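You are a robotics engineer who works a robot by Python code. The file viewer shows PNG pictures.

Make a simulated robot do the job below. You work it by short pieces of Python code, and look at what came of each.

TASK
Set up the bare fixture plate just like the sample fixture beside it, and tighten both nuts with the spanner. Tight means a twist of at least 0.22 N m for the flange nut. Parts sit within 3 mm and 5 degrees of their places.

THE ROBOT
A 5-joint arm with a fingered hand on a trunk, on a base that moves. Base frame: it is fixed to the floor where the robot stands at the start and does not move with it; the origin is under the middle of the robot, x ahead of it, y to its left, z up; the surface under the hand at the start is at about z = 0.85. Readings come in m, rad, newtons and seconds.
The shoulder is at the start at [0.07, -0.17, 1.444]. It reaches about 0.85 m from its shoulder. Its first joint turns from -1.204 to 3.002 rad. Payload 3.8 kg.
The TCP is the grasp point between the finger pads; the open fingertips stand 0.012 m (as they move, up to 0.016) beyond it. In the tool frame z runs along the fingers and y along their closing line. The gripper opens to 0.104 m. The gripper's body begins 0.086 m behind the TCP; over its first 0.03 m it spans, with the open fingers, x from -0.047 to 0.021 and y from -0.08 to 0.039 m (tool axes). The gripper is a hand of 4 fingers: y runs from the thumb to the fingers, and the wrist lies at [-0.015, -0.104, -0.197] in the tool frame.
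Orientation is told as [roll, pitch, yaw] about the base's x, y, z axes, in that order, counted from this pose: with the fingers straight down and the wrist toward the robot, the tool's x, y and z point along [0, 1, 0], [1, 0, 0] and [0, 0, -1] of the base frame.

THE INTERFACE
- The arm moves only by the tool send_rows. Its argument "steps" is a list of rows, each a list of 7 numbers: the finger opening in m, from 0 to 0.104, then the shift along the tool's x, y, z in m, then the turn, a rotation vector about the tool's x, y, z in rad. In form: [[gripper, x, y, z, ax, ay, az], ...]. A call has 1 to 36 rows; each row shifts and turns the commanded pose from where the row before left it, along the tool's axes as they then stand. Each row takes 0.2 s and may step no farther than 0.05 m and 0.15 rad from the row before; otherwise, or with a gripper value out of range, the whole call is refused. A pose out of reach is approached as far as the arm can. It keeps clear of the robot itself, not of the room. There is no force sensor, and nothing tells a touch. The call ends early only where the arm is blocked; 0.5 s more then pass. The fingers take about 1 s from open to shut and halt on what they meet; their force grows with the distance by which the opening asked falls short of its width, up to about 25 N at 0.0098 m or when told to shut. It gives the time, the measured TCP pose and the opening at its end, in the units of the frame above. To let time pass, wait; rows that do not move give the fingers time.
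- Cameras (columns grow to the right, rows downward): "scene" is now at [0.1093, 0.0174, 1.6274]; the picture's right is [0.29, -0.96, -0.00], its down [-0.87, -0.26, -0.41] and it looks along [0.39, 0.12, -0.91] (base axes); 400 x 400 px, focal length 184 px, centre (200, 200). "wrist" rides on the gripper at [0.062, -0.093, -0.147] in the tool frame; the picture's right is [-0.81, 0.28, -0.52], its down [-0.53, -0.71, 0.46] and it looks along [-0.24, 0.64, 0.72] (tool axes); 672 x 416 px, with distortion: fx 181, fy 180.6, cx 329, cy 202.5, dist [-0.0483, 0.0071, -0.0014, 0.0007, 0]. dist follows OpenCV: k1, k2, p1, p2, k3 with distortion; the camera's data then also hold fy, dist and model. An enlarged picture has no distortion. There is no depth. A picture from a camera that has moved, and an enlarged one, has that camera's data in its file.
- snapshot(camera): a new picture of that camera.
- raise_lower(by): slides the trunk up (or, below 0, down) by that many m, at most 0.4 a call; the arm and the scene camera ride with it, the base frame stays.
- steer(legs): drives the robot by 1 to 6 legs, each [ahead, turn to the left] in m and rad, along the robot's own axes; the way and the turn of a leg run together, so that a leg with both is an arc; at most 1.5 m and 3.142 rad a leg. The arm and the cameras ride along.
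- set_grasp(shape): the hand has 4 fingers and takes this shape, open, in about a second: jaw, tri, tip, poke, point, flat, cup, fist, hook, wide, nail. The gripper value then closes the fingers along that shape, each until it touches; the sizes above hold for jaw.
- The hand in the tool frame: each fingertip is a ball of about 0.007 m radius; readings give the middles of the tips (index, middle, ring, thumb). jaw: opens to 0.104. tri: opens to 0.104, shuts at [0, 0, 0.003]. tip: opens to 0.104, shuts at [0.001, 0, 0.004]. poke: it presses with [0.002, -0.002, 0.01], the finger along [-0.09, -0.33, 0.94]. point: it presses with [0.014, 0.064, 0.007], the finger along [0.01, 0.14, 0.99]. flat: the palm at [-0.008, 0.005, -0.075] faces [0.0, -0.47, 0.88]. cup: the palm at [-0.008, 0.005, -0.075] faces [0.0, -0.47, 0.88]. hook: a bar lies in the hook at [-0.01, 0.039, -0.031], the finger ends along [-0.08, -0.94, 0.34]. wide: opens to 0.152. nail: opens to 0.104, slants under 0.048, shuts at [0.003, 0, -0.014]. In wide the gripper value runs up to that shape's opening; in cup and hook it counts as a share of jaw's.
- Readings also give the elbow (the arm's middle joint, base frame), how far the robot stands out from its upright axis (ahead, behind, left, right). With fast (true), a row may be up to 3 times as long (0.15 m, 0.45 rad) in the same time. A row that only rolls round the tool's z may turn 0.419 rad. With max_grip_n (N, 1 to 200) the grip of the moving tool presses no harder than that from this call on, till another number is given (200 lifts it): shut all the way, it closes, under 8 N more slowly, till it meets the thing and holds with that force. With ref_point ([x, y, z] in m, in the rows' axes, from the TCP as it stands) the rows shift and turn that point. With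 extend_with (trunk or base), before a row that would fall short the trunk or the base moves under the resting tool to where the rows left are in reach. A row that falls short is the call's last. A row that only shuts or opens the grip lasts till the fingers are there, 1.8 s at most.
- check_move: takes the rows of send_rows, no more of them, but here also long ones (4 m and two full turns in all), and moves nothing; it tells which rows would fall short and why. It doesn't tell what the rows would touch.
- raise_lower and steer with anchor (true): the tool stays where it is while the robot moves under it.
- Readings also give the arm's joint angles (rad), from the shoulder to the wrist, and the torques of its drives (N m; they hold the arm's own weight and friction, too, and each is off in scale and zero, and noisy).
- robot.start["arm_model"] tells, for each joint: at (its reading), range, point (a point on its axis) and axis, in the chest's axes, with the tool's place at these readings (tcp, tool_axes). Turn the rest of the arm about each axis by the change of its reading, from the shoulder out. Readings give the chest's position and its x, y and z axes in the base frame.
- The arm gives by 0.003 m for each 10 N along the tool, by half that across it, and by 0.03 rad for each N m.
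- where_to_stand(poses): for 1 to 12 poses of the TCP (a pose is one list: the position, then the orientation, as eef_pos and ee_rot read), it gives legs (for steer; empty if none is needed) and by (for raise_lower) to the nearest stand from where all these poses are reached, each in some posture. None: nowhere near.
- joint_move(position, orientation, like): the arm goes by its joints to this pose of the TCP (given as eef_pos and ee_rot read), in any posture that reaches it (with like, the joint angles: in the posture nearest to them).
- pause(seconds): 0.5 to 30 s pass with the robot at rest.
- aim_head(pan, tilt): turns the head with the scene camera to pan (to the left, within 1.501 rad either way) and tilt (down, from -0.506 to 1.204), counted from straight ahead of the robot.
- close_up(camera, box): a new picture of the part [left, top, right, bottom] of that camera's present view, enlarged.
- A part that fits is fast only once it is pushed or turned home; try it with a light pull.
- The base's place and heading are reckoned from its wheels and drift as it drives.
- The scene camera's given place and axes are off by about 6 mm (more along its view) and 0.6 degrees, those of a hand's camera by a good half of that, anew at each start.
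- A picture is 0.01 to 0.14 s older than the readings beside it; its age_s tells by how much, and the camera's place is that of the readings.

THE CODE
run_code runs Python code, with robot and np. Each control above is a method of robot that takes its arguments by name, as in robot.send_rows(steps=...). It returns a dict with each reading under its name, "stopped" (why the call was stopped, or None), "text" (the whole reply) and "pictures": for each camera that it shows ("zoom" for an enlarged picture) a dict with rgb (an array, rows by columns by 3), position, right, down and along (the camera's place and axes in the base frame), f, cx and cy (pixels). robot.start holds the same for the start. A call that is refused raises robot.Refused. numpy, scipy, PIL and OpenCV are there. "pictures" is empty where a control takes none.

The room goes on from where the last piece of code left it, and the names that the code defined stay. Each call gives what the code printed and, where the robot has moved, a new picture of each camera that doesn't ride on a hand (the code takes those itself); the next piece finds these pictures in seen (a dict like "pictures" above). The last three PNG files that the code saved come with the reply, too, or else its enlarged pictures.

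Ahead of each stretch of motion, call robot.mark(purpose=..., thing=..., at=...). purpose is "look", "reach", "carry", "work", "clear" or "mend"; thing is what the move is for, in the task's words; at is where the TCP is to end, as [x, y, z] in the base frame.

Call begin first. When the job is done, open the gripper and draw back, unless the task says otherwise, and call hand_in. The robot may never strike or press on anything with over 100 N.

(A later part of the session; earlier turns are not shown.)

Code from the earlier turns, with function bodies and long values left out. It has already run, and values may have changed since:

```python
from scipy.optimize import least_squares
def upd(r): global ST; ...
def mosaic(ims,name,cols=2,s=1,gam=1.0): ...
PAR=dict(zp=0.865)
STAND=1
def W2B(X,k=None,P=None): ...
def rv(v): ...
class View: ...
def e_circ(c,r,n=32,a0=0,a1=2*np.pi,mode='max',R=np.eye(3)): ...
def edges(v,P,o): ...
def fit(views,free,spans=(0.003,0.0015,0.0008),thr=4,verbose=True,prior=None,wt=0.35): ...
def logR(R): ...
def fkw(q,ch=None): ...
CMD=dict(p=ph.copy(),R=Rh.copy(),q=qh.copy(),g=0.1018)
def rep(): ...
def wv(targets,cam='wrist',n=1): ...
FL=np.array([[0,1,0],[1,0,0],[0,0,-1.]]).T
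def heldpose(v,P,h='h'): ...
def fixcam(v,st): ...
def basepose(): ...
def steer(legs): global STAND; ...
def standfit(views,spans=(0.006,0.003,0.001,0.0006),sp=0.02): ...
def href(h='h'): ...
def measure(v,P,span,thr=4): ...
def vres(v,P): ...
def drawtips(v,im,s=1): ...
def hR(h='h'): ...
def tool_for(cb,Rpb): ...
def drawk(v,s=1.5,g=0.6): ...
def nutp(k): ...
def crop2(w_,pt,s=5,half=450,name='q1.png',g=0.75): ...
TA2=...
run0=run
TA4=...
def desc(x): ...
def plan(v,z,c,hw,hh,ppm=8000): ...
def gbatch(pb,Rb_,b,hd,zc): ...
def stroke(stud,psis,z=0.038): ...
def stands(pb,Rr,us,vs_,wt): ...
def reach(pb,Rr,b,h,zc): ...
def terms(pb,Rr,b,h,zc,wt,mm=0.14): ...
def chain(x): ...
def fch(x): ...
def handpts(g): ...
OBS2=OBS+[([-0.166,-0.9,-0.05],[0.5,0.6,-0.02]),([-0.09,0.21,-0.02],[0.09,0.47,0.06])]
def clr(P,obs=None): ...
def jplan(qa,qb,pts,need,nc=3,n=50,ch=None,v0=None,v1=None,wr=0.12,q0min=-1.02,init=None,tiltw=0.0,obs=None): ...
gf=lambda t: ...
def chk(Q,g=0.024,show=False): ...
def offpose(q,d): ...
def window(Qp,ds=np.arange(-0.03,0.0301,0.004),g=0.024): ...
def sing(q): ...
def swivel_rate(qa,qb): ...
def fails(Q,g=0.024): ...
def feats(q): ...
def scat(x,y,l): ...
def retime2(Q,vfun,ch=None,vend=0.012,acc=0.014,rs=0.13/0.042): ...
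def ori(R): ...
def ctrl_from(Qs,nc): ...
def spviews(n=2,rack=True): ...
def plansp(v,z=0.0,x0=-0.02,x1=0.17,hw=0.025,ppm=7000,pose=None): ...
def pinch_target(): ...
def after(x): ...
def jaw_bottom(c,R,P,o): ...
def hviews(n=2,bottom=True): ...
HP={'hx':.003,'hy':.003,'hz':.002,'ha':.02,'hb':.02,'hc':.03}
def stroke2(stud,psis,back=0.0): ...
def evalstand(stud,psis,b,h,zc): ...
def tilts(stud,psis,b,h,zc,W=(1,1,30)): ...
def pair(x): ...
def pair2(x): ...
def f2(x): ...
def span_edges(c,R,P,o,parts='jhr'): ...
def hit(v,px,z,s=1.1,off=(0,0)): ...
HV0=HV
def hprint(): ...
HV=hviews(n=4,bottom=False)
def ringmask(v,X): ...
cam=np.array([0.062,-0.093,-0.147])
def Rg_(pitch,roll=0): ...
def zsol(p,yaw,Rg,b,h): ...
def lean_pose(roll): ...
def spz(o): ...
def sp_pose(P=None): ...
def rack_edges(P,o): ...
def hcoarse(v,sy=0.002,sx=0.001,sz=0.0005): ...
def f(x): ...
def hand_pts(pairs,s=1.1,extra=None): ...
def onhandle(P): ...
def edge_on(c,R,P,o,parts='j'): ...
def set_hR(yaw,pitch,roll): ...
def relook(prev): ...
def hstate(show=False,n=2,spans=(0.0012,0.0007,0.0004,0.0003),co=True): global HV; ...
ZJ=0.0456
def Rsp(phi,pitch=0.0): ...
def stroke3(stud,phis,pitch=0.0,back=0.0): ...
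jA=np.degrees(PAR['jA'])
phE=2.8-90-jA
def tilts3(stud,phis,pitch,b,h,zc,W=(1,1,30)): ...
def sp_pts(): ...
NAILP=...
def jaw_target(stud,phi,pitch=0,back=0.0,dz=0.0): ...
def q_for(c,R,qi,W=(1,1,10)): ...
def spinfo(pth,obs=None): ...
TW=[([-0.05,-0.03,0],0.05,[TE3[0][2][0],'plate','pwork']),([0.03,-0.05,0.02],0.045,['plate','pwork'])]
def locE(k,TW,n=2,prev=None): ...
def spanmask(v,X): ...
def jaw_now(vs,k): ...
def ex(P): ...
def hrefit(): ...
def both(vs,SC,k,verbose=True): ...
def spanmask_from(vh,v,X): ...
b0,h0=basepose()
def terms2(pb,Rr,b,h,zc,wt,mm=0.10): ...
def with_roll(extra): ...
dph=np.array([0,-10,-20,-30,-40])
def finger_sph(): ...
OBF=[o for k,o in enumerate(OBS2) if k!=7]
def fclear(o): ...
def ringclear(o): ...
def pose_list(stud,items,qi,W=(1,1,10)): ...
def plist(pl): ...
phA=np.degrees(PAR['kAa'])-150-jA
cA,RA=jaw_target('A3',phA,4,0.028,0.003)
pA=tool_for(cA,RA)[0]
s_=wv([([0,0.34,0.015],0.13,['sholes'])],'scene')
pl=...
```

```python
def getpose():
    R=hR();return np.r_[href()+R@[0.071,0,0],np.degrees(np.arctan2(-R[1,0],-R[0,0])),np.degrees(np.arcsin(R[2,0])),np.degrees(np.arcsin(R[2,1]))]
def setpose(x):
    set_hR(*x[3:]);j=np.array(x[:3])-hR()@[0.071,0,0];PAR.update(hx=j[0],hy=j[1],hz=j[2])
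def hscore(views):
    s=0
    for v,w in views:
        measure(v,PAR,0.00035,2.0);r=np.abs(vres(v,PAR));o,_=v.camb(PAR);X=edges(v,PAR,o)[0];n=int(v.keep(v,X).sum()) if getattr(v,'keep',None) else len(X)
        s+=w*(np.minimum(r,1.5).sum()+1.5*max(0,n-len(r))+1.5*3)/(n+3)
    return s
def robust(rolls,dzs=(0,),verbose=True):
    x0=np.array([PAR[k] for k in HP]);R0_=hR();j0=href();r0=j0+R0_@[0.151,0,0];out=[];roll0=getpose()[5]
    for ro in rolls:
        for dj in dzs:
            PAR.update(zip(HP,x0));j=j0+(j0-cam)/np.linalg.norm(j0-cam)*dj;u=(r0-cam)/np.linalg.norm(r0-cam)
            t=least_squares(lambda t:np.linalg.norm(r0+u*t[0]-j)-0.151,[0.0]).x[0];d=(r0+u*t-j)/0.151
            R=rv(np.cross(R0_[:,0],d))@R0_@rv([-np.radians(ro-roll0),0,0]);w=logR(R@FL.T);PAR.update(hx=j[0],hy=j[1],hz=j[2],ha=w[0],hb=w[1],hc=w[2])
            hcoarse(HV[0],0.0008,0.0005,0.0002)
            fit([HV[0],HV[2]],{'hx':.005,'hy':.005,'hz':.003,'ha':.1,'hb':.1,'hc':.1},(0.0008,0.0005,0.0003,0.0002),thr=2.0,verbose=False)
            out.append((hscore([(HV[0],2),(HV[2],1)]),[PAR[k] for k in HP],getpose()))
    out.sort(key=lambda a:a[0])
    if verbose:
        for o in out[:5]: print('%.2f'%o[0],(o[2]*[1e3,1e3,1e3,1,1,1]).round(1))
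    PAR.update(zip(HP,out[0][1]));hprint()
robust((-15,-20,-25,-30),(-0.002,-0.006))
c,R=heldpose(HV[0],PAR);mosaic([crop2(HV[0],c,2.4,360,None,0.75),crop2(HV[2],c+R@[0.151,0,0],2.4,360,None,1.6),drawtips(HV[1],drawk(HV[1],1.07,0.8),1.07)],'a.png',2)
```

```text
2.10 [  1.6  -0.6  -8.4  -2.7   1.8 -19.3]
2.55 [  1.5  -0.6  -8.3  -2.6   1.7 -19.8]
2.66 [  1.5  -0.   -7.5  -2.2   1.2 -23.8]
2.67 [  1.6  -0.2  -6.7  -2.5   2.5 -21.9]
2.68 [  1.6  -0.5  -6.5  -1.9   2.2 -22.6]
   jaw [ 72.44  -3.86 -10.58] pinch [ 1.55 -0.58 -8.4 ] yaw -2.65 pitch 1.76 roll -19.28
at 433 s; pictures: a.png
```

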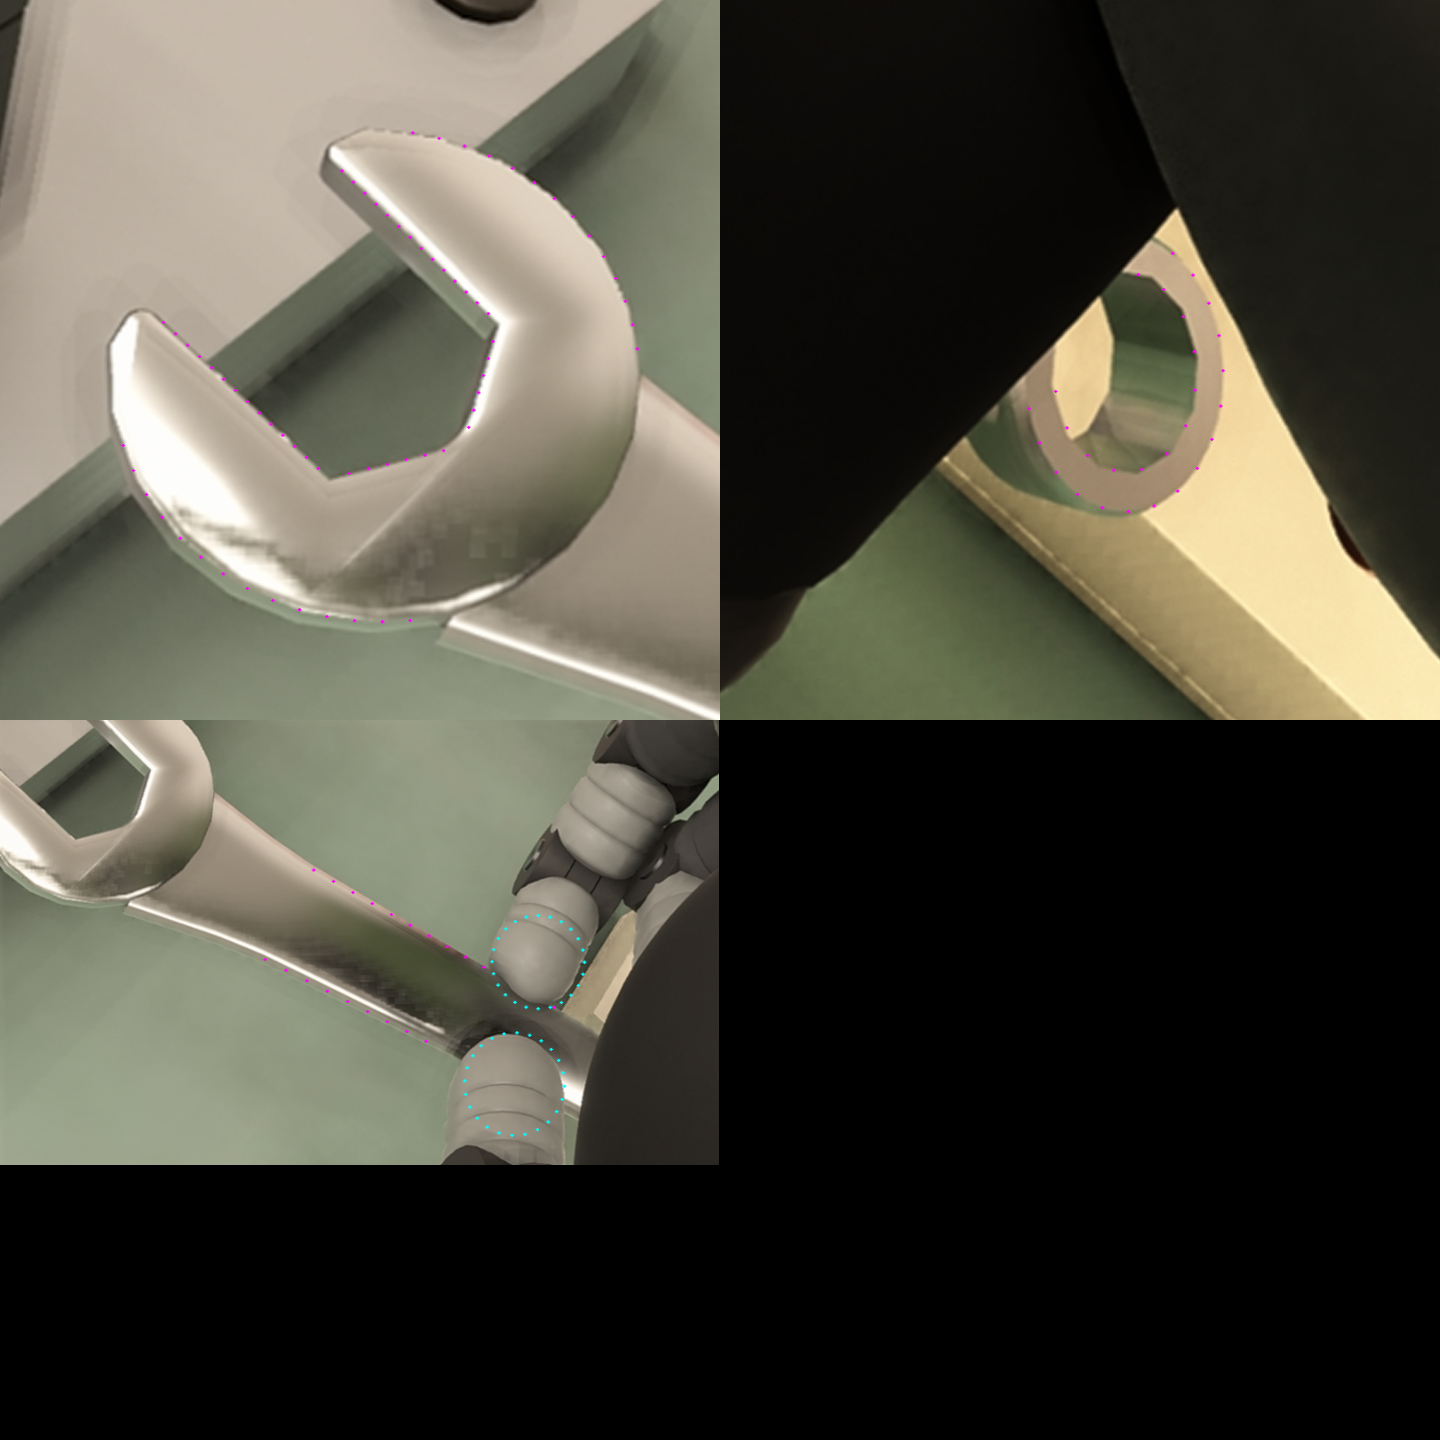

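```python
def tipfit(v):
    """silhouette offsets of the two pads in the finger tile, mm across the line of sight"""
    t_,R_=v.toolb();o,Rc=v.camb(PAR);out=[]
    for nm,j,a0,a1,r_ in (('fi',0,0.2,2.6,0.0073),('ft',3,-2.7,-0.6,0.0082)):
        PAR.update({nm+'a':0.0,nm+'b':0.0});c0=t_+R_@np.array([[0.0035,0.0095,-0.0142],0,0,[0.003,-0.0135,-0.0146]][j]);w=(c0-o)/np.linalg.norm(c0-o);e1=Rc[:,0]-w*(w@Rc[:,0]);e1/=np.linalg.norm(e1);e2=np.cross(w,e1)
        vv=fixcam(View(v.p,'wrist',STAND,v.pose,[lambda P,o,c0=c0,e1=e1,e2=e2,w=w,nm=nm,a0=a0,a1=a1,r_=r_:[e_circ(c0+e1*P[nm+'a']+e2*P[nm+'b'],r_,20,a0,a1,'max',np.stack([e1,e2,w],1))]]),v.st);vv.keep=None
        fit([vv],{nm+'a':.002,nm+'b':.002},(0.0012,0.0006,0.0004),thr=2.0,verbose=False);out+=[PAR[nm+'a']*1e3,PAR[nm+'b']*1e3]
    return np.round(out,2)
def hs(co=False,rolls=None,show=False):
    global HV
    HV=hviews(n=2,bottom=False);HV[2].keep=ringmask;r0=getpose()[5]
    robust(rolls or (r0,r0-3,r0+3),(0,),verbose=False);print('   pads',tipfit(HV[1]),ST['opening'],(np.array(ST['fingertips'])[[0,3]]*1e3).round(1).tolist())
    if show:
        c,R=heldpose(HV[0],PAR);mosaic([drawk(HV[0],1.1,0.8),drawtips(HV[1],drawk(HV[1],1.1,0.8),1.1),drawk(HV[2],1.1,1.2)],'a.png',2)
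print(tipfit(HV[1]),tipfit(HV0[1]))
hs();upd(robot.pause(seconds=1.0));print(ST['time']);hs(show=True)
```

```text
[-0.37 -0.36  0.1   0.88] [-0.46 -1.37  0.34  0.38]
   jaw [ 72.44  -3.7  -10.23] pinch [ 1.54 -0.44 -8.19] yaw -2.63 pitch 1.65 roll -19.61
   pads [-0.38 -0.32  0.08  0.9 ] 0.007 [[4.3, 7.9, -14.2], [2.1, -12.2, -14.4]]
433.6
   jaw [ 72.44  -3.8  -10.33] pinch [ 1.55 -0.5  -8.2 ] yaw -2.66 pitch 1.72 roll -19.75
   pads [-0.44 -0.27  0.06  0.98] 0.0068 [[4.3, 7.9, -14.2], [2.1, -12.2, -14.4]]
at 434 s; pictures: scene, a.png
```

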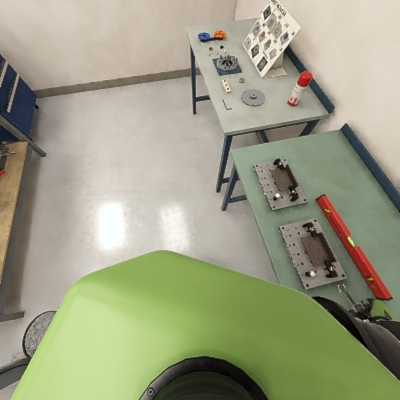

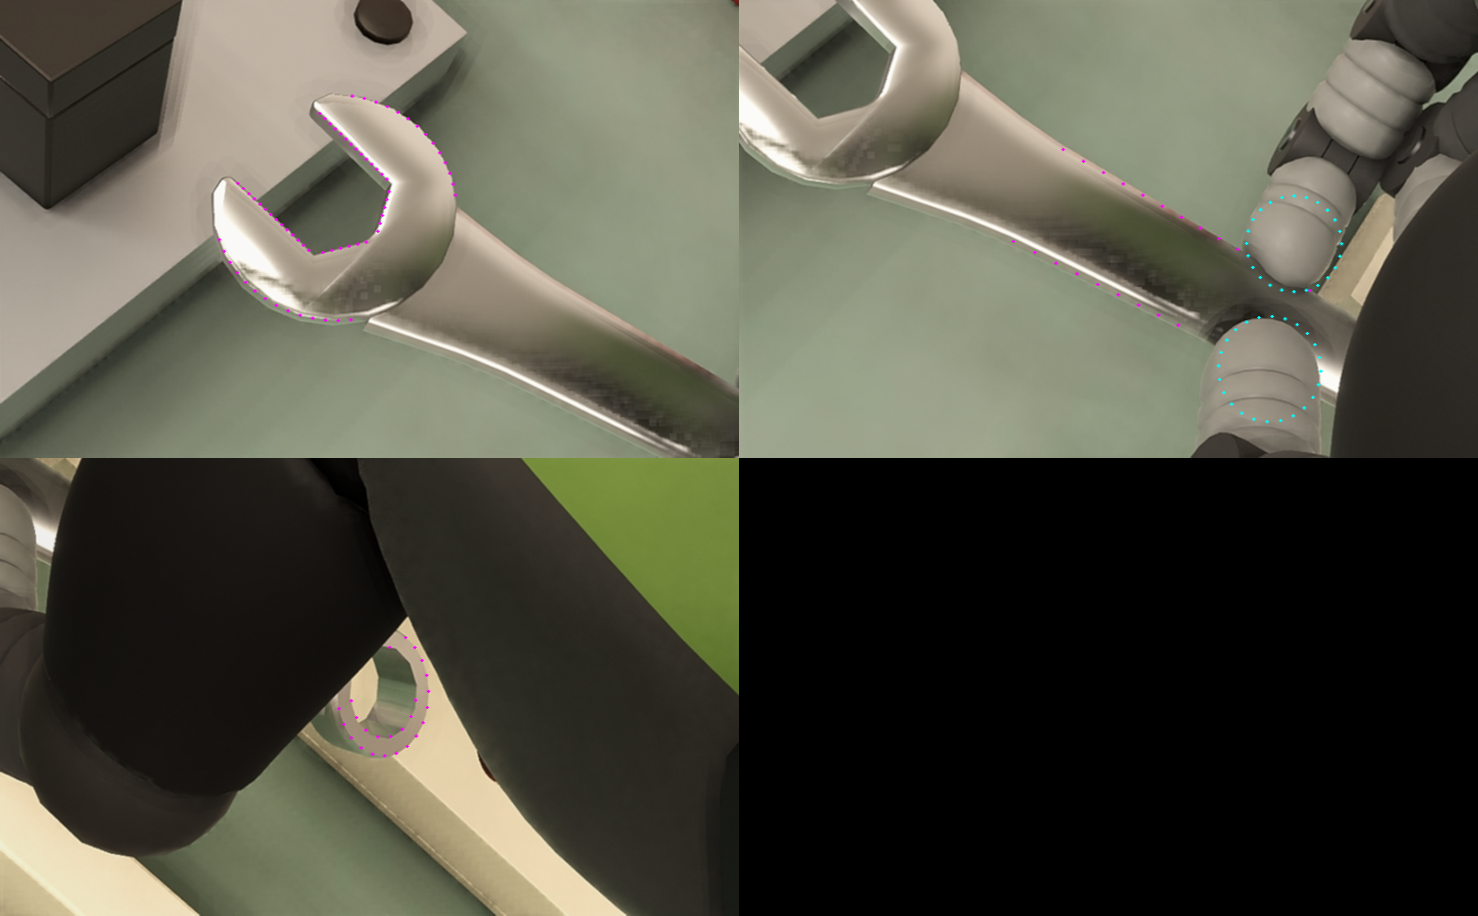

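```python
import inspect
import dis,sys,io
print(sys.version)
def mini(f):
    # crude decompile: list of lines w/ ops
    out=[];cur=None
    for i in dis.get_instructions(f):
        if i.starts_line: 
            out.append('\n')
        if i.opname in('RESUME','PUSH_NULL','PRECALL','CACHE','KW_NAMES','COPY_FREE_VARS','MAKE_CELL','EXTENDED_ARG'): continue
        if i.opname.startswith('LOAD'): out.append(str(i.argrepr).replace('NULL + ','').replace('NULL|self + ','.')[:40] if 'ATTR' not in i.opname and 'METHOD' not in i.opname else '.'+str(i.argval))
        elif i.opname.startswith('STORE') and i.argrepr: out.append('->'+i.argrepr)
        elif i.opname in('BINARY_OP','COMPARE_OP'): out.append(i.argrepr)
        elif i.opname.startswith('CALL'): out.append('call%s'%i.arg)
        elif i.opname=='BINARY_SUBSCR': out.append('[]')
        else: out.append(i.opname.lower()[:12]+(str(i.arg) if i.opname.startswith('BUILD') else ''))
    print('==',f.__name__,' '.join(out))
    for c in f.__code__.co_consts if hasattr(f,'__code__') else []:
        if hasattr(c,'co_code') and not c.co_name.startswith('<listcomp'):
            class W: pass
            o=[]
            for i in dis.get_instructions(c):
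                if i.starts_line: o.append('\n   ')
                if i.opname in('RESUME','PUSH_NULL','PRECALL','CACHE','KW_NAMES','COPY_FREE_VARS','MAKE_CELL','EXTENDED_ARG'): continue
                if i.opname.startswith('LOAD'): o.append(str(i.argrepr).replace('NULL + ','')[:40] if 'ATTR' not in i.opname and 'METHOD' not in i.opname else '.'+str(i.argval))
                elif i.opname.startswith('STORE') and i.argrepr: o.append('->'+i.argrepr)
                elif i.opname in('BINARY_OP','COMPARE_OP'): o.append(i.argrepr)
                elif i.opname.startswith('CALL'): o.append('call%s'%i.arg)
                elif i.opname=='BINARY_SUBSCR': o.append('[]')
                else: o.append(i.opname.lower()[:12]+(str(i.arg) if i.opname.startswith('BUILD') else ''))
            print('  -- inner',c.co_name,' '.join(o))
for n in ['jplan','fails','run','pose_list','plist','spinfo','jaw_target','q_for']:
    mini(globals()[n])
```

```text
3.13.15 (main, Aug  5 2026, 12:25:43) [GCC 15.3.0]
== jplan 
 
 
 np .linspace 0 1 n call3 ->ts ch copy to_bool pop_jump_if_ pop_top chest + NULL call0 ->ch 0 ('comb',) import_name import_from ->comb pop_top 
 nc 1 + ->m np .array ts get_iter t k swap build_list0 swap get_iter for_iter ->t range + NULL m 1 + call1 get_iter k swap build_list0 swap get_iter for_iter ->k comb m k call2 t k ** * 1 t - m k - ** * list_append jump_backwar end_for pop_top swap ->k list_append jump_backwar end_for pop_top swap ->k ->t call1 ->Bm 
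 Bm build_tuple1 nc qa qb build_tuple3 <code object curve at 0x7fa47cc65a50, fi make_functio set_function set_function ->curve 
 ch curve n need obs pts q0min q1max tiltw ts v0 v1 wr build_tuple13 <code object f at 0x55ecd720d650, file " make_functio set_function ->f 
 init pop_jump_if_ np .array range + NULL nc call1 get_iter k swap build_list0 swap get_iter for_iter ->k qa qb qa - k 1 + * m / + list_append jump_backwar end_for pop_top swap ->k call1 .ravel call0 jump_forward init ->x0 
 least_squares + NULL f x0 40 ('max_nfev',) call3 ->s 
 np .linspace 0 1 161 call3 ->t2 np .array t2 get_iter t k swap build_list0 swap get_iter for_iter ->t range + NULL m 1 + call1 get_iter k swap build_list0 swap get_iter for_iter ->k comb m k call2 t k ** * 1 t - m k - ** * list_append jump_backwar end_for pop_top swap ->k list_append jump_backwar end_for pop_top swap ->k ->t call1 ->B2 
 curve s .x B2 call2 s build_tuple2 return_value 
 swap pop_top 
 swap ->k reraise 
 swap pop_top 
 swap ->k ->t reraise 
 swap pop_top 
 swap ->k reraise 
 swap pop_top 
 swap ->k reraise 
 swap pop_top 
 swap ->k ->t reraise
  -- inner curve 
    
    B np .vstack qa x .reshape nc 5 call2 qb build_list3 call1 @ return_value
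  -- inner f 
    
    
    curve x call1 ->Q, Q get_iter q swap build_list0 swap get_iter for_iter ->q fkw + NULL q ch call2 list_append jump_backwar end_for pop_top ->PR ->q np .array PR get_iter a swap build_list0 swap get_iter for_iter ->a W2B + NULL a 0 [] call1 list_append jump_backwar end_for pop_top swap ->a call1 ->P build_list0 ->r 
    np .diff P 0 ('axis',) call2 ->dP np .array zip + NULL PR None -1 binary_slice PR 1 None binary_slice call2 get_iter a b swap build_list0 swap get_iter for_iter unpack_seque ->a, b logR + NULL b 1 [] a 1 [] .T @ call1 list_append jump_backwar end_for pop_top swap ->b ->a call1 ->dR 
    r, dP .ravel call0 n 0.5 ** * wr dR .ravel call0 * n 0.5 ** * 0.04 np .diff Q 0 ('axis',) call2 .ravel call0 * n 0.5 ** * np .diff dP 0 ('axis',) call2 .ravel call0 n 1.5 ** * 0.06 * build_list4 += ->r 
    r .append np .concatenate zip + NULL ts PR call2 get_iter t a swap build_list0 swap get_iter for_iter unpack_seque ->t, a 30 np .maximum 0 need t call1 clr + NULL W2B + NULL a 0 [] pts t call1 a 1 [] .T @ + call1 obs call2 - call2 * list_append jump_backwar end_for pop_top swap ->a ->t call1 call1 pop_top 
    r .append 3 np .maximum 0 q0min Q None None build_slice2 0 build_tuple2 [] - call2 * call1 pop_top r .append 3 np .maximum 0 Q None None build_slice2 1 build_tuple2 [] q1max - call2 * call1 pop_top r .append 3 np .maximum 0 0.08 marg2 + NULL Q call1 - call2 * call1 pop_top 
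    r .append tiltw np .radians PR get_iter a swap build_list0 swap get_iter for_iter ->a tilt + NULL a 1 [] call1 list_append jump_backwar end_for pop_top swap ->a call1 * call1 pop_top 
    v0 pop_jump_if_ dP 0 [] np .linalg .norm dP 0 [] call1 / ->d, r .append 0.6 d v0 - * call1 pop_top 
    v1 pop_jump_if_ dP -1 [] np .linalg .norm dP -1 [] call1 / ->d, r .append 0.6 d v1 - * call1 pop_top 
    np .concatenate r call1 return_value 
    swap pop_top 
    swap ->q reraise 
    swap pop_top 
    swap ->a reraise 
    swap pop_top 
    swap ->b ->a reraise 
    swap pop_top 
    swap ->a ->t reraise 
    swap pop_top 
    swap ->a reraise
== fails 
 
 robot .check_move mkrows + NULL Q get_iter q swap build_list0 swap get_iter for_iter ->q fkw + NULL q call1 list_append jump_backwar end_for pop_top swap ->q g build_list1 len + NULL Q call1 * call2 ('steps',) call1 'text' [] ->t 
 'every row' t contains_op pop_jump_if_ build_list0 '' build_tuple2 return_value 
 re .search 'would fall short: row ([\\d, ]+)' t call2 .group 1 call1 .replace ' ' '' call2 .split ',' call1 get_iter x swap build_list0 swap get_iter for_iter ->x, x to_bool pop_jump_if_ jump_backwar int + NULL x call1 1 - list_append jump_backwar end_for pop_top swap ->x 'short by' t contains_op pop_jump_if_ re .search 'short by ([^;]*);' t call2 .group 1 call1 build_tuple2 return_value t None 200 binary_slice build_tuple2 return_value 
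 swap pop_top 
 swap ->q reraise 
 swap pop_top 
 swap ->x reraise
== run 
 
 run0 + NULL a build_map0 k dict_merge call1 ->r 
 r pop_jump_if_ 
 CMD 'g' [] ->g sync + NULL call0 pop_top 
 r return_value
== pose_list 
 
 build_list0 ->out 
 items get_iter for_iter unpack_seque ->phi, pit ->back, dz 
 jaw_target + NULL stud, phi pit, back dz call5 unpack_seque ->c, R q_for + NULL c, R qi, W call4 ->qi, out .append build_list0 fkw + NULL qi call1 list_extend qi list_append call6 call1 pop_top jump_backwar 
 end_for pop_top 
 out return_value
== plist 
 
 pl get_iter for_iter ->o 
 spz + NULL o call1 unpack_seque ->c, R fclear + NULL o call1 ->f_ print + NULL 'jaw' c 1000.0 * .round 1 call1 'phi %.1f pitch %.1f roll %.1f' np .degrees np .arctan2 R (1, 0) [] R (0, 0) [] call2 call1 np .degrees R (2, 0) [] call1 np .degrees R (2, 1) [] call1 build_tuple3 % 'finger %.1f (%d) ball %.1f' f_ 0 [] 1000.0 * f_ 1 [] ringclear + NULL o call1 1000.0 * build_tuple3 % o 2 [] .round 2 call1 call5 pop_top jump_backwar 
 end_for pop_top return_const
== spinfo 
 
 pth get_iter for_iter ->o 
 spz + NULL o call1 unpack_seque ->c, R print + NULL 'tcp' W2B + NULL o 0 [] call1 1000.0 * .round 0 call1 'jaw' c 1000.0 * .round 1 call1 'phi %.1f pitch %.1f roll %.1f' np .degrees np .arctan2 R (1, 0) [] R (0, 0) [] call2 call1 np .degrees R (2, 0) [] call1 np .degrees R (2, 1) [] call1 build_tuple3 % 'clr %.0f %.0f' clr + NULL W2B + NULL o 0 [] sp_pts + NULL call0 o 1 [] .T @ + call1 obs call2 .min call0 1000.0 * clr + NULL W2B + NULL o 0 [] NAILP o 1 [] .T @ + call1 obs call2 .min call0 1000.0 * build_tuple2 % o 2 [] .round 2 call1 call7 pop_top jump_backwar 
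 end_for pop_top return_const
== jaw_target 
 
 Rsp + NULL phi, pitch call2 ->R nutp + NULL stud 0 [] call1 build_list0 (1, 1, 0) list_extend * 0 0 ZJ dz + build_list3 + back, R rz + NULL PAR 'jA' [] call1 @ None None build_slice2 0 build_tuple2 [] * + ->c, c R build_tuple2 return_value
== q_for 
 
 project + NULL B2W + NULL c call1 rz + NULL PAR 'sa' STAND format_simpl build_string2 [] call1 R @ hR + NULL call0 .T @ qi, W None href + NULL call0 call6 return_value
at 434 s; pictures: none, as the robot has not moved
```

```python
for n in ['run0','hs','locE','jaw_now','wrench','info','ctrl_from','retime2','retime','sp_pts','tilts3','mkrows','clr','Rsp','project','spz','href','hR','hprint','sync','wv']:
    try: mini(globals()[n])
    except Exception as e: print(n,e)
```

```text
+ NULL a 1 [] .T b 1 [] @ call1 call1 rs / 1e-09 call3 list_append jump_backwar end_for pop_top swap ->b ->a call1 ->ds 
 np .r_ 0 np .cumsum ds call1 build_tuple2 [] ->L, L 1 None binary_slice L None -1 binary_slice + 2 / ->m 
 np .minimum Q 1 None binary_slice get_iter q swap build_list0 swap get_iter for_iter ->q, vfun q call1 list_append jump_backwar end_for pop_top swap ->q np .sqrt vend 0.5 * 2 ** 2 acc * np .minimum m, L -1 [] m - call2 * 0.6 * + call1 call2 ->v np .r_ 0 np .cumsum ds, v / call1 build_tuple2 [] ->T 
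 max + NULL 1 int + NULL np .ceil T -1 [] call1 call1 call2 ->n build_list0 ->out 
 np .linspace 0 T -1 [] n 1 + call3 1 None binary_slice get_iter for_iter ->t 
 np .array range + NULL 5 call1 get_iter j swap build_list0 swap get_iter for_iter ->j np .interp t T, Q None None build_slice2 j build_tuple2 [] call3 list_append jump_backwar end_for pop_top swap ->j call1 ->q out .append build_list0 fkw + NULL q, ch call2 list_extend q list_append call6 call1 pop_top jump_backwar 
 end_for pop_top 
 out return_value 
 swap pop_top 
 swap ->q reraise 
 swap pop_top 
 swap ->b ->a reraise 
 swap pop_top 
 swap ->q reraise 
 swap pop_top 
 swap ->j reraise
== retime 
 
 np .array Q call1 ->Q, Q get_iter q swap build_list0 swap get_iter for_iter ->q fkw + NULL q, ch call2 list_append jump_backwar end_for pop_top ->PR ->q 
 np .array zip + NULL PR None -1 binary_slice PR 1 None binary_slice call2 get_iter a b swap build_list0 swap get_iter for_iter unpack_seque ->a, b max + NULL np .linalg .norm a 0 [] b 0 [] - call1 np .linalg .norm logR + NULL a 1 [] .T b 1 [] @ call1 call1 vmax * rstep / 1e-09 call3 list_append jump_backwar end_for pop_top swap ->b ->a call1 ->ds 
 np .r_ 0 np .cumsum ds call1 build_tuple2 [] ->L, L 1 None binary_slice L None -1 binary_slice + 2 / ->m 
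 np .minimum vmax np .sqrt vend 0.5 * 2 ** 2 acc * np .minimum m, L -1 [] m - call2 * 0.6 * + call1 call2 ->v np .r_ 0 np .cumsum ds, v / call1 build_tuple2 [] ->T 
 max + NULL 1 int + NULL np .ceil T -1 [] call1 call1 call2 ->n build_list0 ->out 
 np .linspace 0 T -1 [] n 1 + call3 1 None binary_slice get_iter for_iter ->t 
 np .array range + NULL 5 call1 get_iter j swap build_list0 swap get_iter for_iter ->j np .interp t T, Q None None build_slice2 j build_tuple2 [] call3 list_append jump_backwar end_for pop_top swap ->j call1 ->q out .append build_list0 fkw + NULL q, ch call2 list_extend q list_append call6 call1 pop_top jump_backwar 
 end_for pop_top 
 out return_value 
 swap pop_top 
 swap ->q reraise 
 swap pop_top 
 swap ->b ->a reraise 
 swap pop_top 
 swap ->j reraise
== sp_pts 
 
 href + NULL call0 np .array build_list0 (-0.013, 0.011, -0.003) list_extend build_list0 (-0.013, -0.006, -0.003) list_extend build_list0 (0.001, 0.0147, -0.003) list_extend build_list0 (0.001, -0.0147, -0.003) list_extend build_list0 (0.04, 0, -0.003) list_extend build_list0 (0.11, 0, -0.003) list_extend build_list0 (0.151, 0.01, -0.0047) list_extend build_list0 (0.151, -0.01, -0.0047) list_extend build_list0 (0.161, 0, -0.0047) list_extend build_list9 call1 hR + NULL call0 .T @ + return_value
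== tilts3 
 
 stroke3 + NULL stud, phis pitch call3 unpack_seque ->pb, Rr gbatch + NULL pb, Rr b, h zc call5 unpack_seque ->q, g ->ok chest_at + NULL b 0 [] b 1 [] h, zc call4 ->ch build_list0 ->out rz + NULL PAR 'sa' STAND format_simpl build_string2 [] call1 ->Rs 
 zip + NULL Rr, q call2 get_iter for_iter unpack_seque ->R_ ->qi 
 project + NULL B2W + NULL HOLES stud [] 0 0 ZJ build_list3 + call1 Rs, R_ @ qi W, ch href + NULL call0 call6 ->qq Rs .T fkw + NULL qq ch call2 1 [] @ hR + NULL call0 @ ->R out .append '%.0f: roll %.1f pitch %.1f' np .degrees np .arctan2 R (1, 0) [] R (0, 0) [] call2 call1 np .degrees R (2, 1) [] call1 np .degrees R (2, 0) [] call1 build_tuple3 % call1 pop_top jump_backwar 
 end_for pop_top 
 print + NULL np .round b 3 call2 round + NULL h 1 call2 round + NULL zc 3 call2 ' | ' .join out call1 q 0 [] .round 2 call1 q -1 [] .round 2 call1 call6 pop_top return_const
== mkrows 
 
 build_list0 ->rows CMD 'p' [] CMD 'R' [] ->R, p 
 zip + NULL poses, gs call2 get_iter for_iter unpack_seque unpack_seque ->p2, R2 ->g 
 R .T p2, p - @ ->d logR + NULL R .T R2 @ call1 ->w, rows .append float + NULL g call1 build_list1 d .tolist call0 list_extend w .tolist call0 list_extend call1 pop_top p2, R2 ->R, p jump_backwar 
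 end_for pop_top 
 rows return_value
== clr 
 np .min obs copy to_bool pop_jump_if_ pop_top OBS2 get_iter o swap build_list0 swap get_iter for_iter ->o boxd + NULL P build_list1 o list_extend call6 call0 list_append jump_backwar end_for pop_top swap ->o 0 ('axis',) call2 return_value 
 swap pop_top 
 swap ->o reraise
== Rsp 
 rz + NULL np .radians phi call1 call1 rv + NULL 0 np .radians pitch call1 unary_negati 0 build_list3 call1 @ return_value
== project 
 
 ch copy to_bool pop_jump_if_ pop_top chest + NULL call0 unpack_seque ->c, Rc Rc .T pw, c - @ ->pt, Rc .T Rw @ ->Rt np .array qi float call2 ->q 
 range + NULL it call1 get_iter for_iter ->_ 
 jac + NULL q call1 unpack_seque ->p, R ->J R, ref @ ->r J None 3 binary_slice np .cross J 3 None binary_slice .T r call2 .T + ->Jp 
 np .diag W call1 frame 'world' bool(==) pop_jump_if_ Rc jump_forward Rt .T @ ->A 
 logR + NULL Rt, R .T @ call1 ->phi 
 frame 'world' bool(==) pop_jump_if_ 
 R, Rt .T @ ->D D .T np .array build_list0 (0, 0, 1.0) list_extend call1 @ ->zz np .arctan2 D (1, 0) [] D (0, 1) [] - D (0, 0) [] D (1, 1) [] + call2 ->yaw 
 logR + NULL rz + NULL yaw call1 Rt @ R .T @ call1 ->phi phi 2 copy copy [] yaw -= swap swap store_subscr 
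 np .r_ 30 pt, p - r - * A phi @ build_tuple2 [] ->e np .vstack 30 Jp * A J 3 None binary_slice @ build_list2 call1 ->JJ 
 np .linalg .solve JJ .T JJ @ 1e-07 np .eye 5 call1 * + JJ .T e @ call2 ->dq np .abs dq call1 .max call0 ->m 
 m 0.3 bool(>) pop_jump_if_ dq 0.3 m / *= ->dq 
 q dq + ->q 
 m 1e-07 bool(<) pop_jump_if_ jump_backwar pop_top 
 q return_value 
 end_for pop_top 
 q return_value
== spz 
 
 W2B + NULL o 0 [] o 1 [] href + NULL call0 @ + call1 ->c rz + NULL PAR 'sa' STAND format_simpl build_string2 [] unary_negati call1 o 1 [] @ hR + NULL call0 @ ->R, c R build_tuple2 return_value
== href 
 np .array PAR h 'x' + [] PAR h 'y' + [] PAR h 'z' + [] build_list3 call1 return_value
== hR 
 rv + NULL PAR h 'a' + [] PAR h 'b' + [] PAR h 'c' + [] build_list3 call1 FL @ return_value
== hprint 
 
 hR + NULL call0 ->R print + NULL '   jaw' href + NULL call0 1000.0 * .round 2 call1 'pinch' href + NULL call0 R build_list0 (0.071, 0, 0) list_extend @ + 1000.0 * .round 2 call1 'yaw %.2f pitch %.2f roll %.2f' np .degrees np .arctan2 R (1, 0) [] unary_negati R (0, 0) [] unary_negati call2 call1 np .degrees R (2, 0) [] call1 np .degrees np .arcsin R (2, 1) [] call1 call1 build_tuple3 % call5 pop_top return_const
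== sync 
 
 cmdpose + NULL call0 unpack_seque ->P_, R_ ->e project + NULL P_, R_ qnow + NULL call0 call3 ->q fkw + NULL q call1 unpack_seque ->pk, Rk 
 verbose to_bool pop_jump_if_ print + NULL 'cmd vs model' logR + NULL Rk, R_ .T @ call1 1000.0 * .round 1 call1 'q diff' q qnow + NULL call0 - .round 3 call1 'fit' round + NULL e 1000.0 * 2 call2 call6 pop_top 
 CMD .update P_, R_ q ('p', 'R', 'q') call3 pop_top return_const
== wv 
 
 NP 0 copy copy [] 1 += swap swap store_subscr full + NULL cam call1 ->fp, cam 0 [] str + NULL NP 0 [] call1 + ->pose fixcam + NULL View + NULL fp, cam STAND pose call4 ST call2 ->d, d .camw PAR call1 unpack_seque ->o, R 
 dict + NULL fp call1 ->fq, fq .update o, R None None build_slice2 0 build_tuple2 [] R None None build_slice2 1 build_tuple2 [] R None None build_slice2 2 build_tuple2 [] ('position', 'right', 'down', 'along') call4 pop_top 
 targets get_iter c r_ ob swap build_list0 swap get_iter for_iter unpack_seque ->c, r_ ->ob fixcam + NULL View + NULL tile + NULL cam, fq B2W + NULL c call1 r_, n call5 cam STAND pose, ob call5 ST call2 list_append jump_backwar end_for pop_top swap ->ob ->r_ ->c return_value 
 swap pop_top 
 swap ->ob ->r_ ->c reraise
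at 434 s; pictures: none, as the robot has not moved
```

```python
for n in ['run0','hs','locE','jaw_now','wrench','info','ctrl_from','fclear','ringclear']:
    try: mini(globals()[n])
    except Exception as e: print(n,e)
print(OBS2); print(NAILP); print(TW); print(TA2); print(TA4); print(STAND, CMD)
```

```text
' tipfit + NULL HV 1 [] call1 ST 'opening' [] np .array ST 'fingertips' [] call1 0 3 build_list2 [] 1000.0 * .round 1 call1 .tolist call0 call4 pop_top 
 show to_bool pop_jump_if_ 
 heldpose + NULL HV 0 [] PAR call2 unpack_seque ->c, R mosaic + NULL drawk + NULL HV 0 [] 1.1 0.8 call3 drawtips + NULL HV 1 [] drawk + NULL HV 1 [] 1.1 0.8 call3 1.1 call3 drawk + NULL HV 2 [] 1.1 1.2 call3 build_list3 'a.png' 2 call3 pop_top return_const 
 return_const
== locE 
 
 wv + NULL TW nutp + NULL k call1 build_list0 (0, 0, 0.003) list_extend + 0.016 'nut' k + build_list1 build_tuple3 build_list1 + n ('n',) call2 ->vs 
 vs get_iter for_iter ->v <code object <lambda> at 0x7fa47ce89f30, make_functio v ->keep jump_backwar end_for pop_top 
 vs 0 [] .pose ->pz range + NULL 6 call1 get_iter j swap build_map0 swap get_iter for_iter ->j 'n' pz format_simpl '_' j format_simpl build_string4 j 3 bool(<) pop_jump_if_ 0.003 jump_forward 0.003 map_add jump_backwar end_for pop_top ->loc ->j 
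 prev pop_jump_if_ 
 range + NULL 6 call1 get_iter for_iter ->j PAR 'n' prev format_simpl '_' j format_simpl build_string4 [] PAR 'n' pz format_simpl '_' j format_simpl build_string4 store_subscr jump_backwar end_for pop_top 
 fit + NULL vs None -1 binary_slice loc (0.002, 0.001, 0.0005) loc get_iter j swap build_map0 swap get_iter for_iter ->j, j 0 map_add jump_backwar end_for pop_top swap ->j 2.5 False ('prior', 'thr', 'verbose') call6 pop_top 
 vs, loc build_tuple2 return_value 
 swap pop_top 
 swap ->j reraise 
 swap pop_top 
 swap ->j reraise
  -- inner <lambda> 
    handmask + NULL v, X call2 spanmask + NULL v, X call2 & return_value
== jaw_now 
 
 heldpose + NULL vs 0 [] PAR call2 unpack_seque ->c, R nutp + NULL k call1 ->n_ np .arctan2 R (1, 0) [] R (0, 0) [] call2 PAR 'jA' [] + ->a rz + NULL a call1 .T c, n_ - @ ->d np .degrees PAR 'k' k format_simpl 'a' build_string3 [] a - np .pi 2 / - call1 30 + 60 % 30 - ->na 
 print + NULL 'jaw from nut: back %.2f side %.2f z %.2 d 0 [] 1000.0 * d 1 [] 1000.0 * c 2 [] 1000.0 * np .degrees a PAR 'jA' [] - call1 np .degrees PAR 'k' k format_simpl 'a' build_string3 [] call1 na np .degrees R (2, 0) [] call1 np .degrees R (2, 1) [] call1 build_tuple8 % vs 0 [] .toolb call0 0 [] W2B + NULL ST 'eef_pos' [] call1 - 1000.0 * .round 1 call1 call2 pop_top c, R build_tuple2 return_value
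== wrench 
 
 np .array L1 'joint angles' [] call1 ACT [] ->q jac + NULL q call1 unpack_seque ->p, R ->J chest + NULL call0 unpack_seque ->c, Rc rz + NULL PAR 'sa' STAND format_simpl build_string2 [] unary_negati call1 Rc @ ->Rb_ 
 np .array L1 'joint torques' [] call1 np .array L0 'joint torques' [] call1 - ACT [] ->dt build_list0 ->out 
 'tcp' build_list0 (0, 0, 0.01) list_extend build_tuple2 'index' build_list0 (0.009, 0.019, 0.01) list_extend build_tuple2 'middle' build_list0 (-0.009, 0.019, 0.01) list_extend build_tuple2 'thumb' build_list0 (0, -0.019, 0.01) list_extend build_tuple2 'ringk' build_list0 (-0.028, 0.03, -0.03) list_extend build_tuple2 'pip' build_list0 (0, 0.04, -0.035) list_extend build_tuple2 'palm' build_list0 (-0.045, -0.02, -0.07) list_extend build_tuple2 'thenar' build_list0 (0, -0.05, -0.06) list_extend build_tuple2 'cam' build_list0 (0.062, -0.093, -0.13) list_extend build_tuple2 build_tuple9 get_iter for_iter unpack_seque ->nm, r_ 
 R np .array r_ call1 @ ->r, J None 3 binary_slice np .cross J 3 None binary_slice .T r call2 .T + ->Jp np .array build_list0 (1, 1, 2, 8, 15.0) list_extend call1 ->w 
 np .linalg .lstsq Jp .T w None None build_slice2 None build_tuple2 [] * dt unary_negati w * None ('rcond',) call3 0 [] ->F Jp .T F @ dt + ->res 
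 show to_bool pop_jump_if_ jump_backwar print + NULL nm, Rb_ F @ .round 1 call1 res .round 2 call1 call3 pop_top jump_backwar 
 end_for pop_top 
 dt return_value
== info 
 
 np .array path get_iter o swap build_list0 swap get_iter for_iter ->o, o 2 [] list_append jump_backwar end_for pop_top swap ->o call1 ->Q print + NULL 'rows' len + NULL path call1 'margin %.2f' margin + NULL Q call1 .min call0 % 'maxtilt %.1f' max + NULL <code object <genexpr> at 0x7fa47cc4c9c0 make_functio path get_iter call0 call1 % 'end' W2B + NULL path -1 [] 0 [] call1 'yaw %.1f tilt %.1f' yawb + NULL path -1 [] 1 [] call1 tilt + NULL path -1 [] 1 [] call1 build_tuple2 % 'q' Q -1 [] .round 2 call1 call9 pop_top return_const 
 swap pop_top 
 swap ->o reraise
  -- inner <genexpr> 
    return_gener pop_top .0 get_iter for_iter ->o tilt + NULL o 1 [] call1 yield_value pop_top jump_backwar end_for pop_top return_const 
    call3 reraise
== ctrl_from 
 
 np .array Qs call1 ->Qs, nc 1 + ->m np .r_ 0 np .cumsum np .linalg .norm np .diff Qs 0 ('axis',) call2 1 ('axis',) call2 call1 build_tuple2 [] ->d, d d -1 [] / ->ts 
 np .array ts get_iter t k swap build_list0 swap get_iter for_iter ->t range + NULL m 1 + call1 get_iter k swap build_list0 swap get_iter for_iter ->k comb + NULL m, k call2 t, k ** * 1 t - m, k - ** * list_append jump_backwar end_for pop_top swap ->k list_append jump_backwar end_for pop_top swap ->k ->t call1 ->B 
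 np .linalg .lstsq B None None build_slice2 1 -1 build_slice2 build_tuple2 [] Qs np .outer B None None build_slice2 0 build_tuple2 [] Qs 0 [] call2 - np .outer B None None build_slice2 -1 build_tuple2 [] Qs -1 [] call2 - None ('rcond',) call3 0 [] .ravel call0 return_value 
 swap pop_top 
 swap ->k reraise 
 swap pop_top 
 swap ->k ->t reraise
== fclear 
 
 finger_sph + NULL call0 unpack_seque ->C, r_ W2B + NULL o 0 [] C, o 1 [] .T @ + call1 ->P np .minimum clr + NULL P OBF call2 np .linalg .norm P build_list0 (-0.06, -0.08, 0.039) list_extend - 1 ('axis',) call2 0.01 - call2 r_ - ->d, d .min call0 int + NULL d .argmin call0 call1 build_tuple2 return_value
== ringclear 
 
 spz + NULL o call1 unpack_seque ->c, R np .linspace 0 2 np .pi * 24 call3 ->a np .vstack (0.0102, 0.007) get_iter r_ swap build_list0 swap get_iter for_iter ->r_, c np .c_ 0.151 r_ np .cos a call1 * + r_ np .sin a call1 * 0 a * 0.0047 - build_tuple3 [] R .T @ + list_append jump_backwar end_for pop_top swap ->r_ (1, -1) get_iter s swap build_list0 swap get_iter for_iter ->s, c np .c_ np .linspace 0.03 0.14 23 call3 np .full 23 s 0.007 * call2 np .full 23 -0.0022 call2 build_tuple3 [] R .T @ + list_append jump_backwar end_for pop_top swap ->s + call1 ->P 
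 np .linalg .norm P build_list0 (-0.06, -0.08, 0.039) list_extend - 1 ('axis',) call2 0.01 - .min call0 return_value 
 swap pop_top 
 swap ->r_ reraise 
 swap pop_top 
 swap ->s reraise
[([0.016, 0.076, 0], [0.024, 0.084, 0.05]), ([0.016, -0.084, 0], [0.024, -0.076, 0.05]), ([0.038, -0.06, 0], [0.043, 0.06, 0.06]), ([-0.04, -0.06, 0], [0.043, 0.06, 0.031]), ([0.016, 0.036, 0], [0.024, 0.044, 0.038]), ([-0.09, -0.13, -0.02], [0.09, 0.13, 0]), ([0.14, -0.23, -0.02], [0.2, 0.23, 0.03]), ([-0.07, -0.09, 0], [-0.05, -0.07, 0.049]), ([0.009, -0.112, 0], [0.031, -0.049, 0.04]), ([-0.166, -0.9, -0.05], [0.5, 0.6, -0.02]), ([-0.09, 0.21, -0.02], [0.09, 0.47, 0.06])]
[[ 0.003  0.008 -0.004]
 [ 0.003 -0.008 -0.004]
 [ 0.003  0.036 -0.012]
 [ 0.003 -0.042 -0.012]
 [ 0.     0.055 -0.035]
 [ 0.    -0.058 -0.04 ]
 [-0.02   0.03  -0.024]
 [-0.03   0.02  -0.028]]
[([-0.05, -0.03, 0], 0.05, [<function m_wholes.<locals>.<lambda> at 0x7fa47cf937e0>, 'plate', 'pwork']), ([0.03, -0.05, 0.02], 0.045, ['plate', 'pwork'])]
[([-0.05, 0.06, 0], 0.04, [<function m_wholes.<locals>.<lambda> at 0x7fa47cc4b880>, 'plate']), ([0.05, 0.23, 0.0], 0.04, [<function m_swh.<locals>.<lambda> at 0x7fa47ced23e0>, 'splate']), ([0.02, 0.09, 0.03], 0.035, ['clampA', <function m_wholes.<locals>.<lambda> at 0x7fa47ced2e80>])]
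[([-0.05, 0.06, 0], 0.045, [<function m_wholes.<locals>.<lambda> at 0x7fa47cf37100>, 'plate', 'pwork']), ([0.05, 0.24, 0.0], 0.05, ['splate', <function m_swh.<locals>.<lambda> at 0x7fa47cd31bc0>])]
15 {'p': array([ 0.4233, -0.0482,  0.9053]), 'R': array([[-0.5458,  0.8354, -0.0653],
       [ 0.8378,  0.5453, -0.027 ],
       [ 0.0131, -0.0695, -0.9975]]), 'q': array([-0.8721,  0.9991,  1.5693, -0.4876,  1.6913]), 'g': 0.0}
at 434 s; pictures: none, as the robot has not moved
```

```python
mini(run0); mini(hs)
hs(show=True)
print(phA,phE,ZJ,nutp('A'),nutp('E'),np.degrees([PAR['kAa'],PAR['kEa']]))
```

```text
== run 
 
 len + NULL path call1 ->n, g pop_jump_if_ CMD 'g' [] jump_forward g ->g 
 np .ndim g call1 to_bool pop_jump_if_ list + NULL g call1 jump_forward range + NULL n call1 get_iter k swap build_list0 swap get_iter for_iter ->k CMD 'g' [] g CMD 'g' [] - min + NULL 1 k 1 + max + NULL 1 n 0.7 * call2 / call2 * + list_append jump_backwar end_for pop_top swap ->k ->gs 
 mkrows + NULL path get_iter o swap build_list0 swap get_iter for_iter ->o, o None 2 binary_slice list_append jump_backwar end_for pop_top swap ->o gs call2 ->rows 
 check to_bool pop_jump_if_ dry to_bool pop_jump_if_ 
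 robot .check_move rows None 36 binary_slice ('steps',) call1 ->c 
 'every row is in reach' c 'text' [] contains_op pop_jump_if_ print + NULL c 'text' [] call1 pop_top RuntimeError + NULL 'short' call1 raise_vararg 
 dry to_bool pop_jump_if_ print + NULL 'in reach' call1 pop_top return_const 
 False ->bad 
 range + NULL 0 n 36 call3 get_iter for_iter ->k 
 upd + NULL robot .send_rows () 'steps' rows, k k 36 + binary_slice build_map1 kw dict_merge call1 call1 ->r, r 'text' [] ->TXT 
 min + NULL k 36 + n call2 1 - ->j meas + NULL call0 unpack_seque ->p_ ->R_ 
 bool + NULL r 'stopped' [] call1 copy to_bool pop_jump_if_ pop_top np .linalg .norm p_, path j [] 0 [] - call1 0.008 > copy to_bool pop_jump_if_ pop_top np .linalg .norm logR + NULL R_ .T path, j [] 1 [] @ call1 call1 0.05 > copy to_bool pop_jump_if_ pop_top 'short' TXT contains_op ->bad 
 bad to_bool pop_jump_if_ jump_backwar pop_top jump_forward 
 end_for pop_top 
 CMD .update path -1 [] 0 [] .copy call0 path -1 [] 1 [] .copy call0 path -1 [] 2 [] .copy call0 gs -1 [] ('p', 'R', 'q', 'g') call4 pop_top 
 bad to_bool pop_jump_if_ 
 print + NULL 'ENDED EARLY' TXT None 900 binary_slice call2 pop_top sync + NULL True call1 pop_top rep + NULL call0 pop_top 
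 soft to_bool pop_jump_if_ RuntimeError + NULL 'ended early' call1 raise_vararg 
 r return_value 
 rep + NULL call0 pop_top r return_value 
 swap pop_top 
 swap ->k reraise 
 swap pop_top 
 swap ->o reraise
== hs 
 
 hviews + NULL 2 False ('n', 'bottom') call2 ->HV ringmask HV 2 [] ->keep getpose + NULL call0 5 [] ->r0 
 robust + NULL rolls copy to_bool pop_jump_if_ pop_top r0, r0 3 - r0 3 + build_tuple3 (0,) False ('verbose',) call3 pop_top print + NULL '   pads' tipfit + NULL HV 1 [] call1 ST 'opening' [] np .array ST 'fingertips' [] call1 0 3 build_list2 [] 1000.0 * .round 1 call1 .tolist call0 call4 pop_top 
 show to_bool pop_jump_if_ 
 heldpose + NULL HV 0 [] PAR call2 unpack_seque ->c, R mosaic + NULL drawk + NULL HV 0 [] 1.1 0.8 call3 drawtips + NULL HV 1 [] drawk + NULL HV 1 [] 1.1 0.8 call3 1.1 call3 drawk + NULL HV 2 [] 1.1 1.2 call3 build_list3 'a.png' 2 call3 pop_top return_const 
 return_const
   jaw [ 72.43  -3.77 -10.31] pinch [ 1.54 -0.48 -8.18] yaw -2.66 pitch 1.72 roll -19.79
   pads [-0.48 -0.37  0.05  0.94] 0.0068 [[4.3, 7.9, -14.2], [2.1, -12.2, -14.4]]
-112.78099556075864 -72.35788734623196 0.0456 [0.0198 0.0799 0.0401] [ 0.0201 -0.08    0.0401] [22.3769  3.0275]
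at 434 s; pictures: a.png
```

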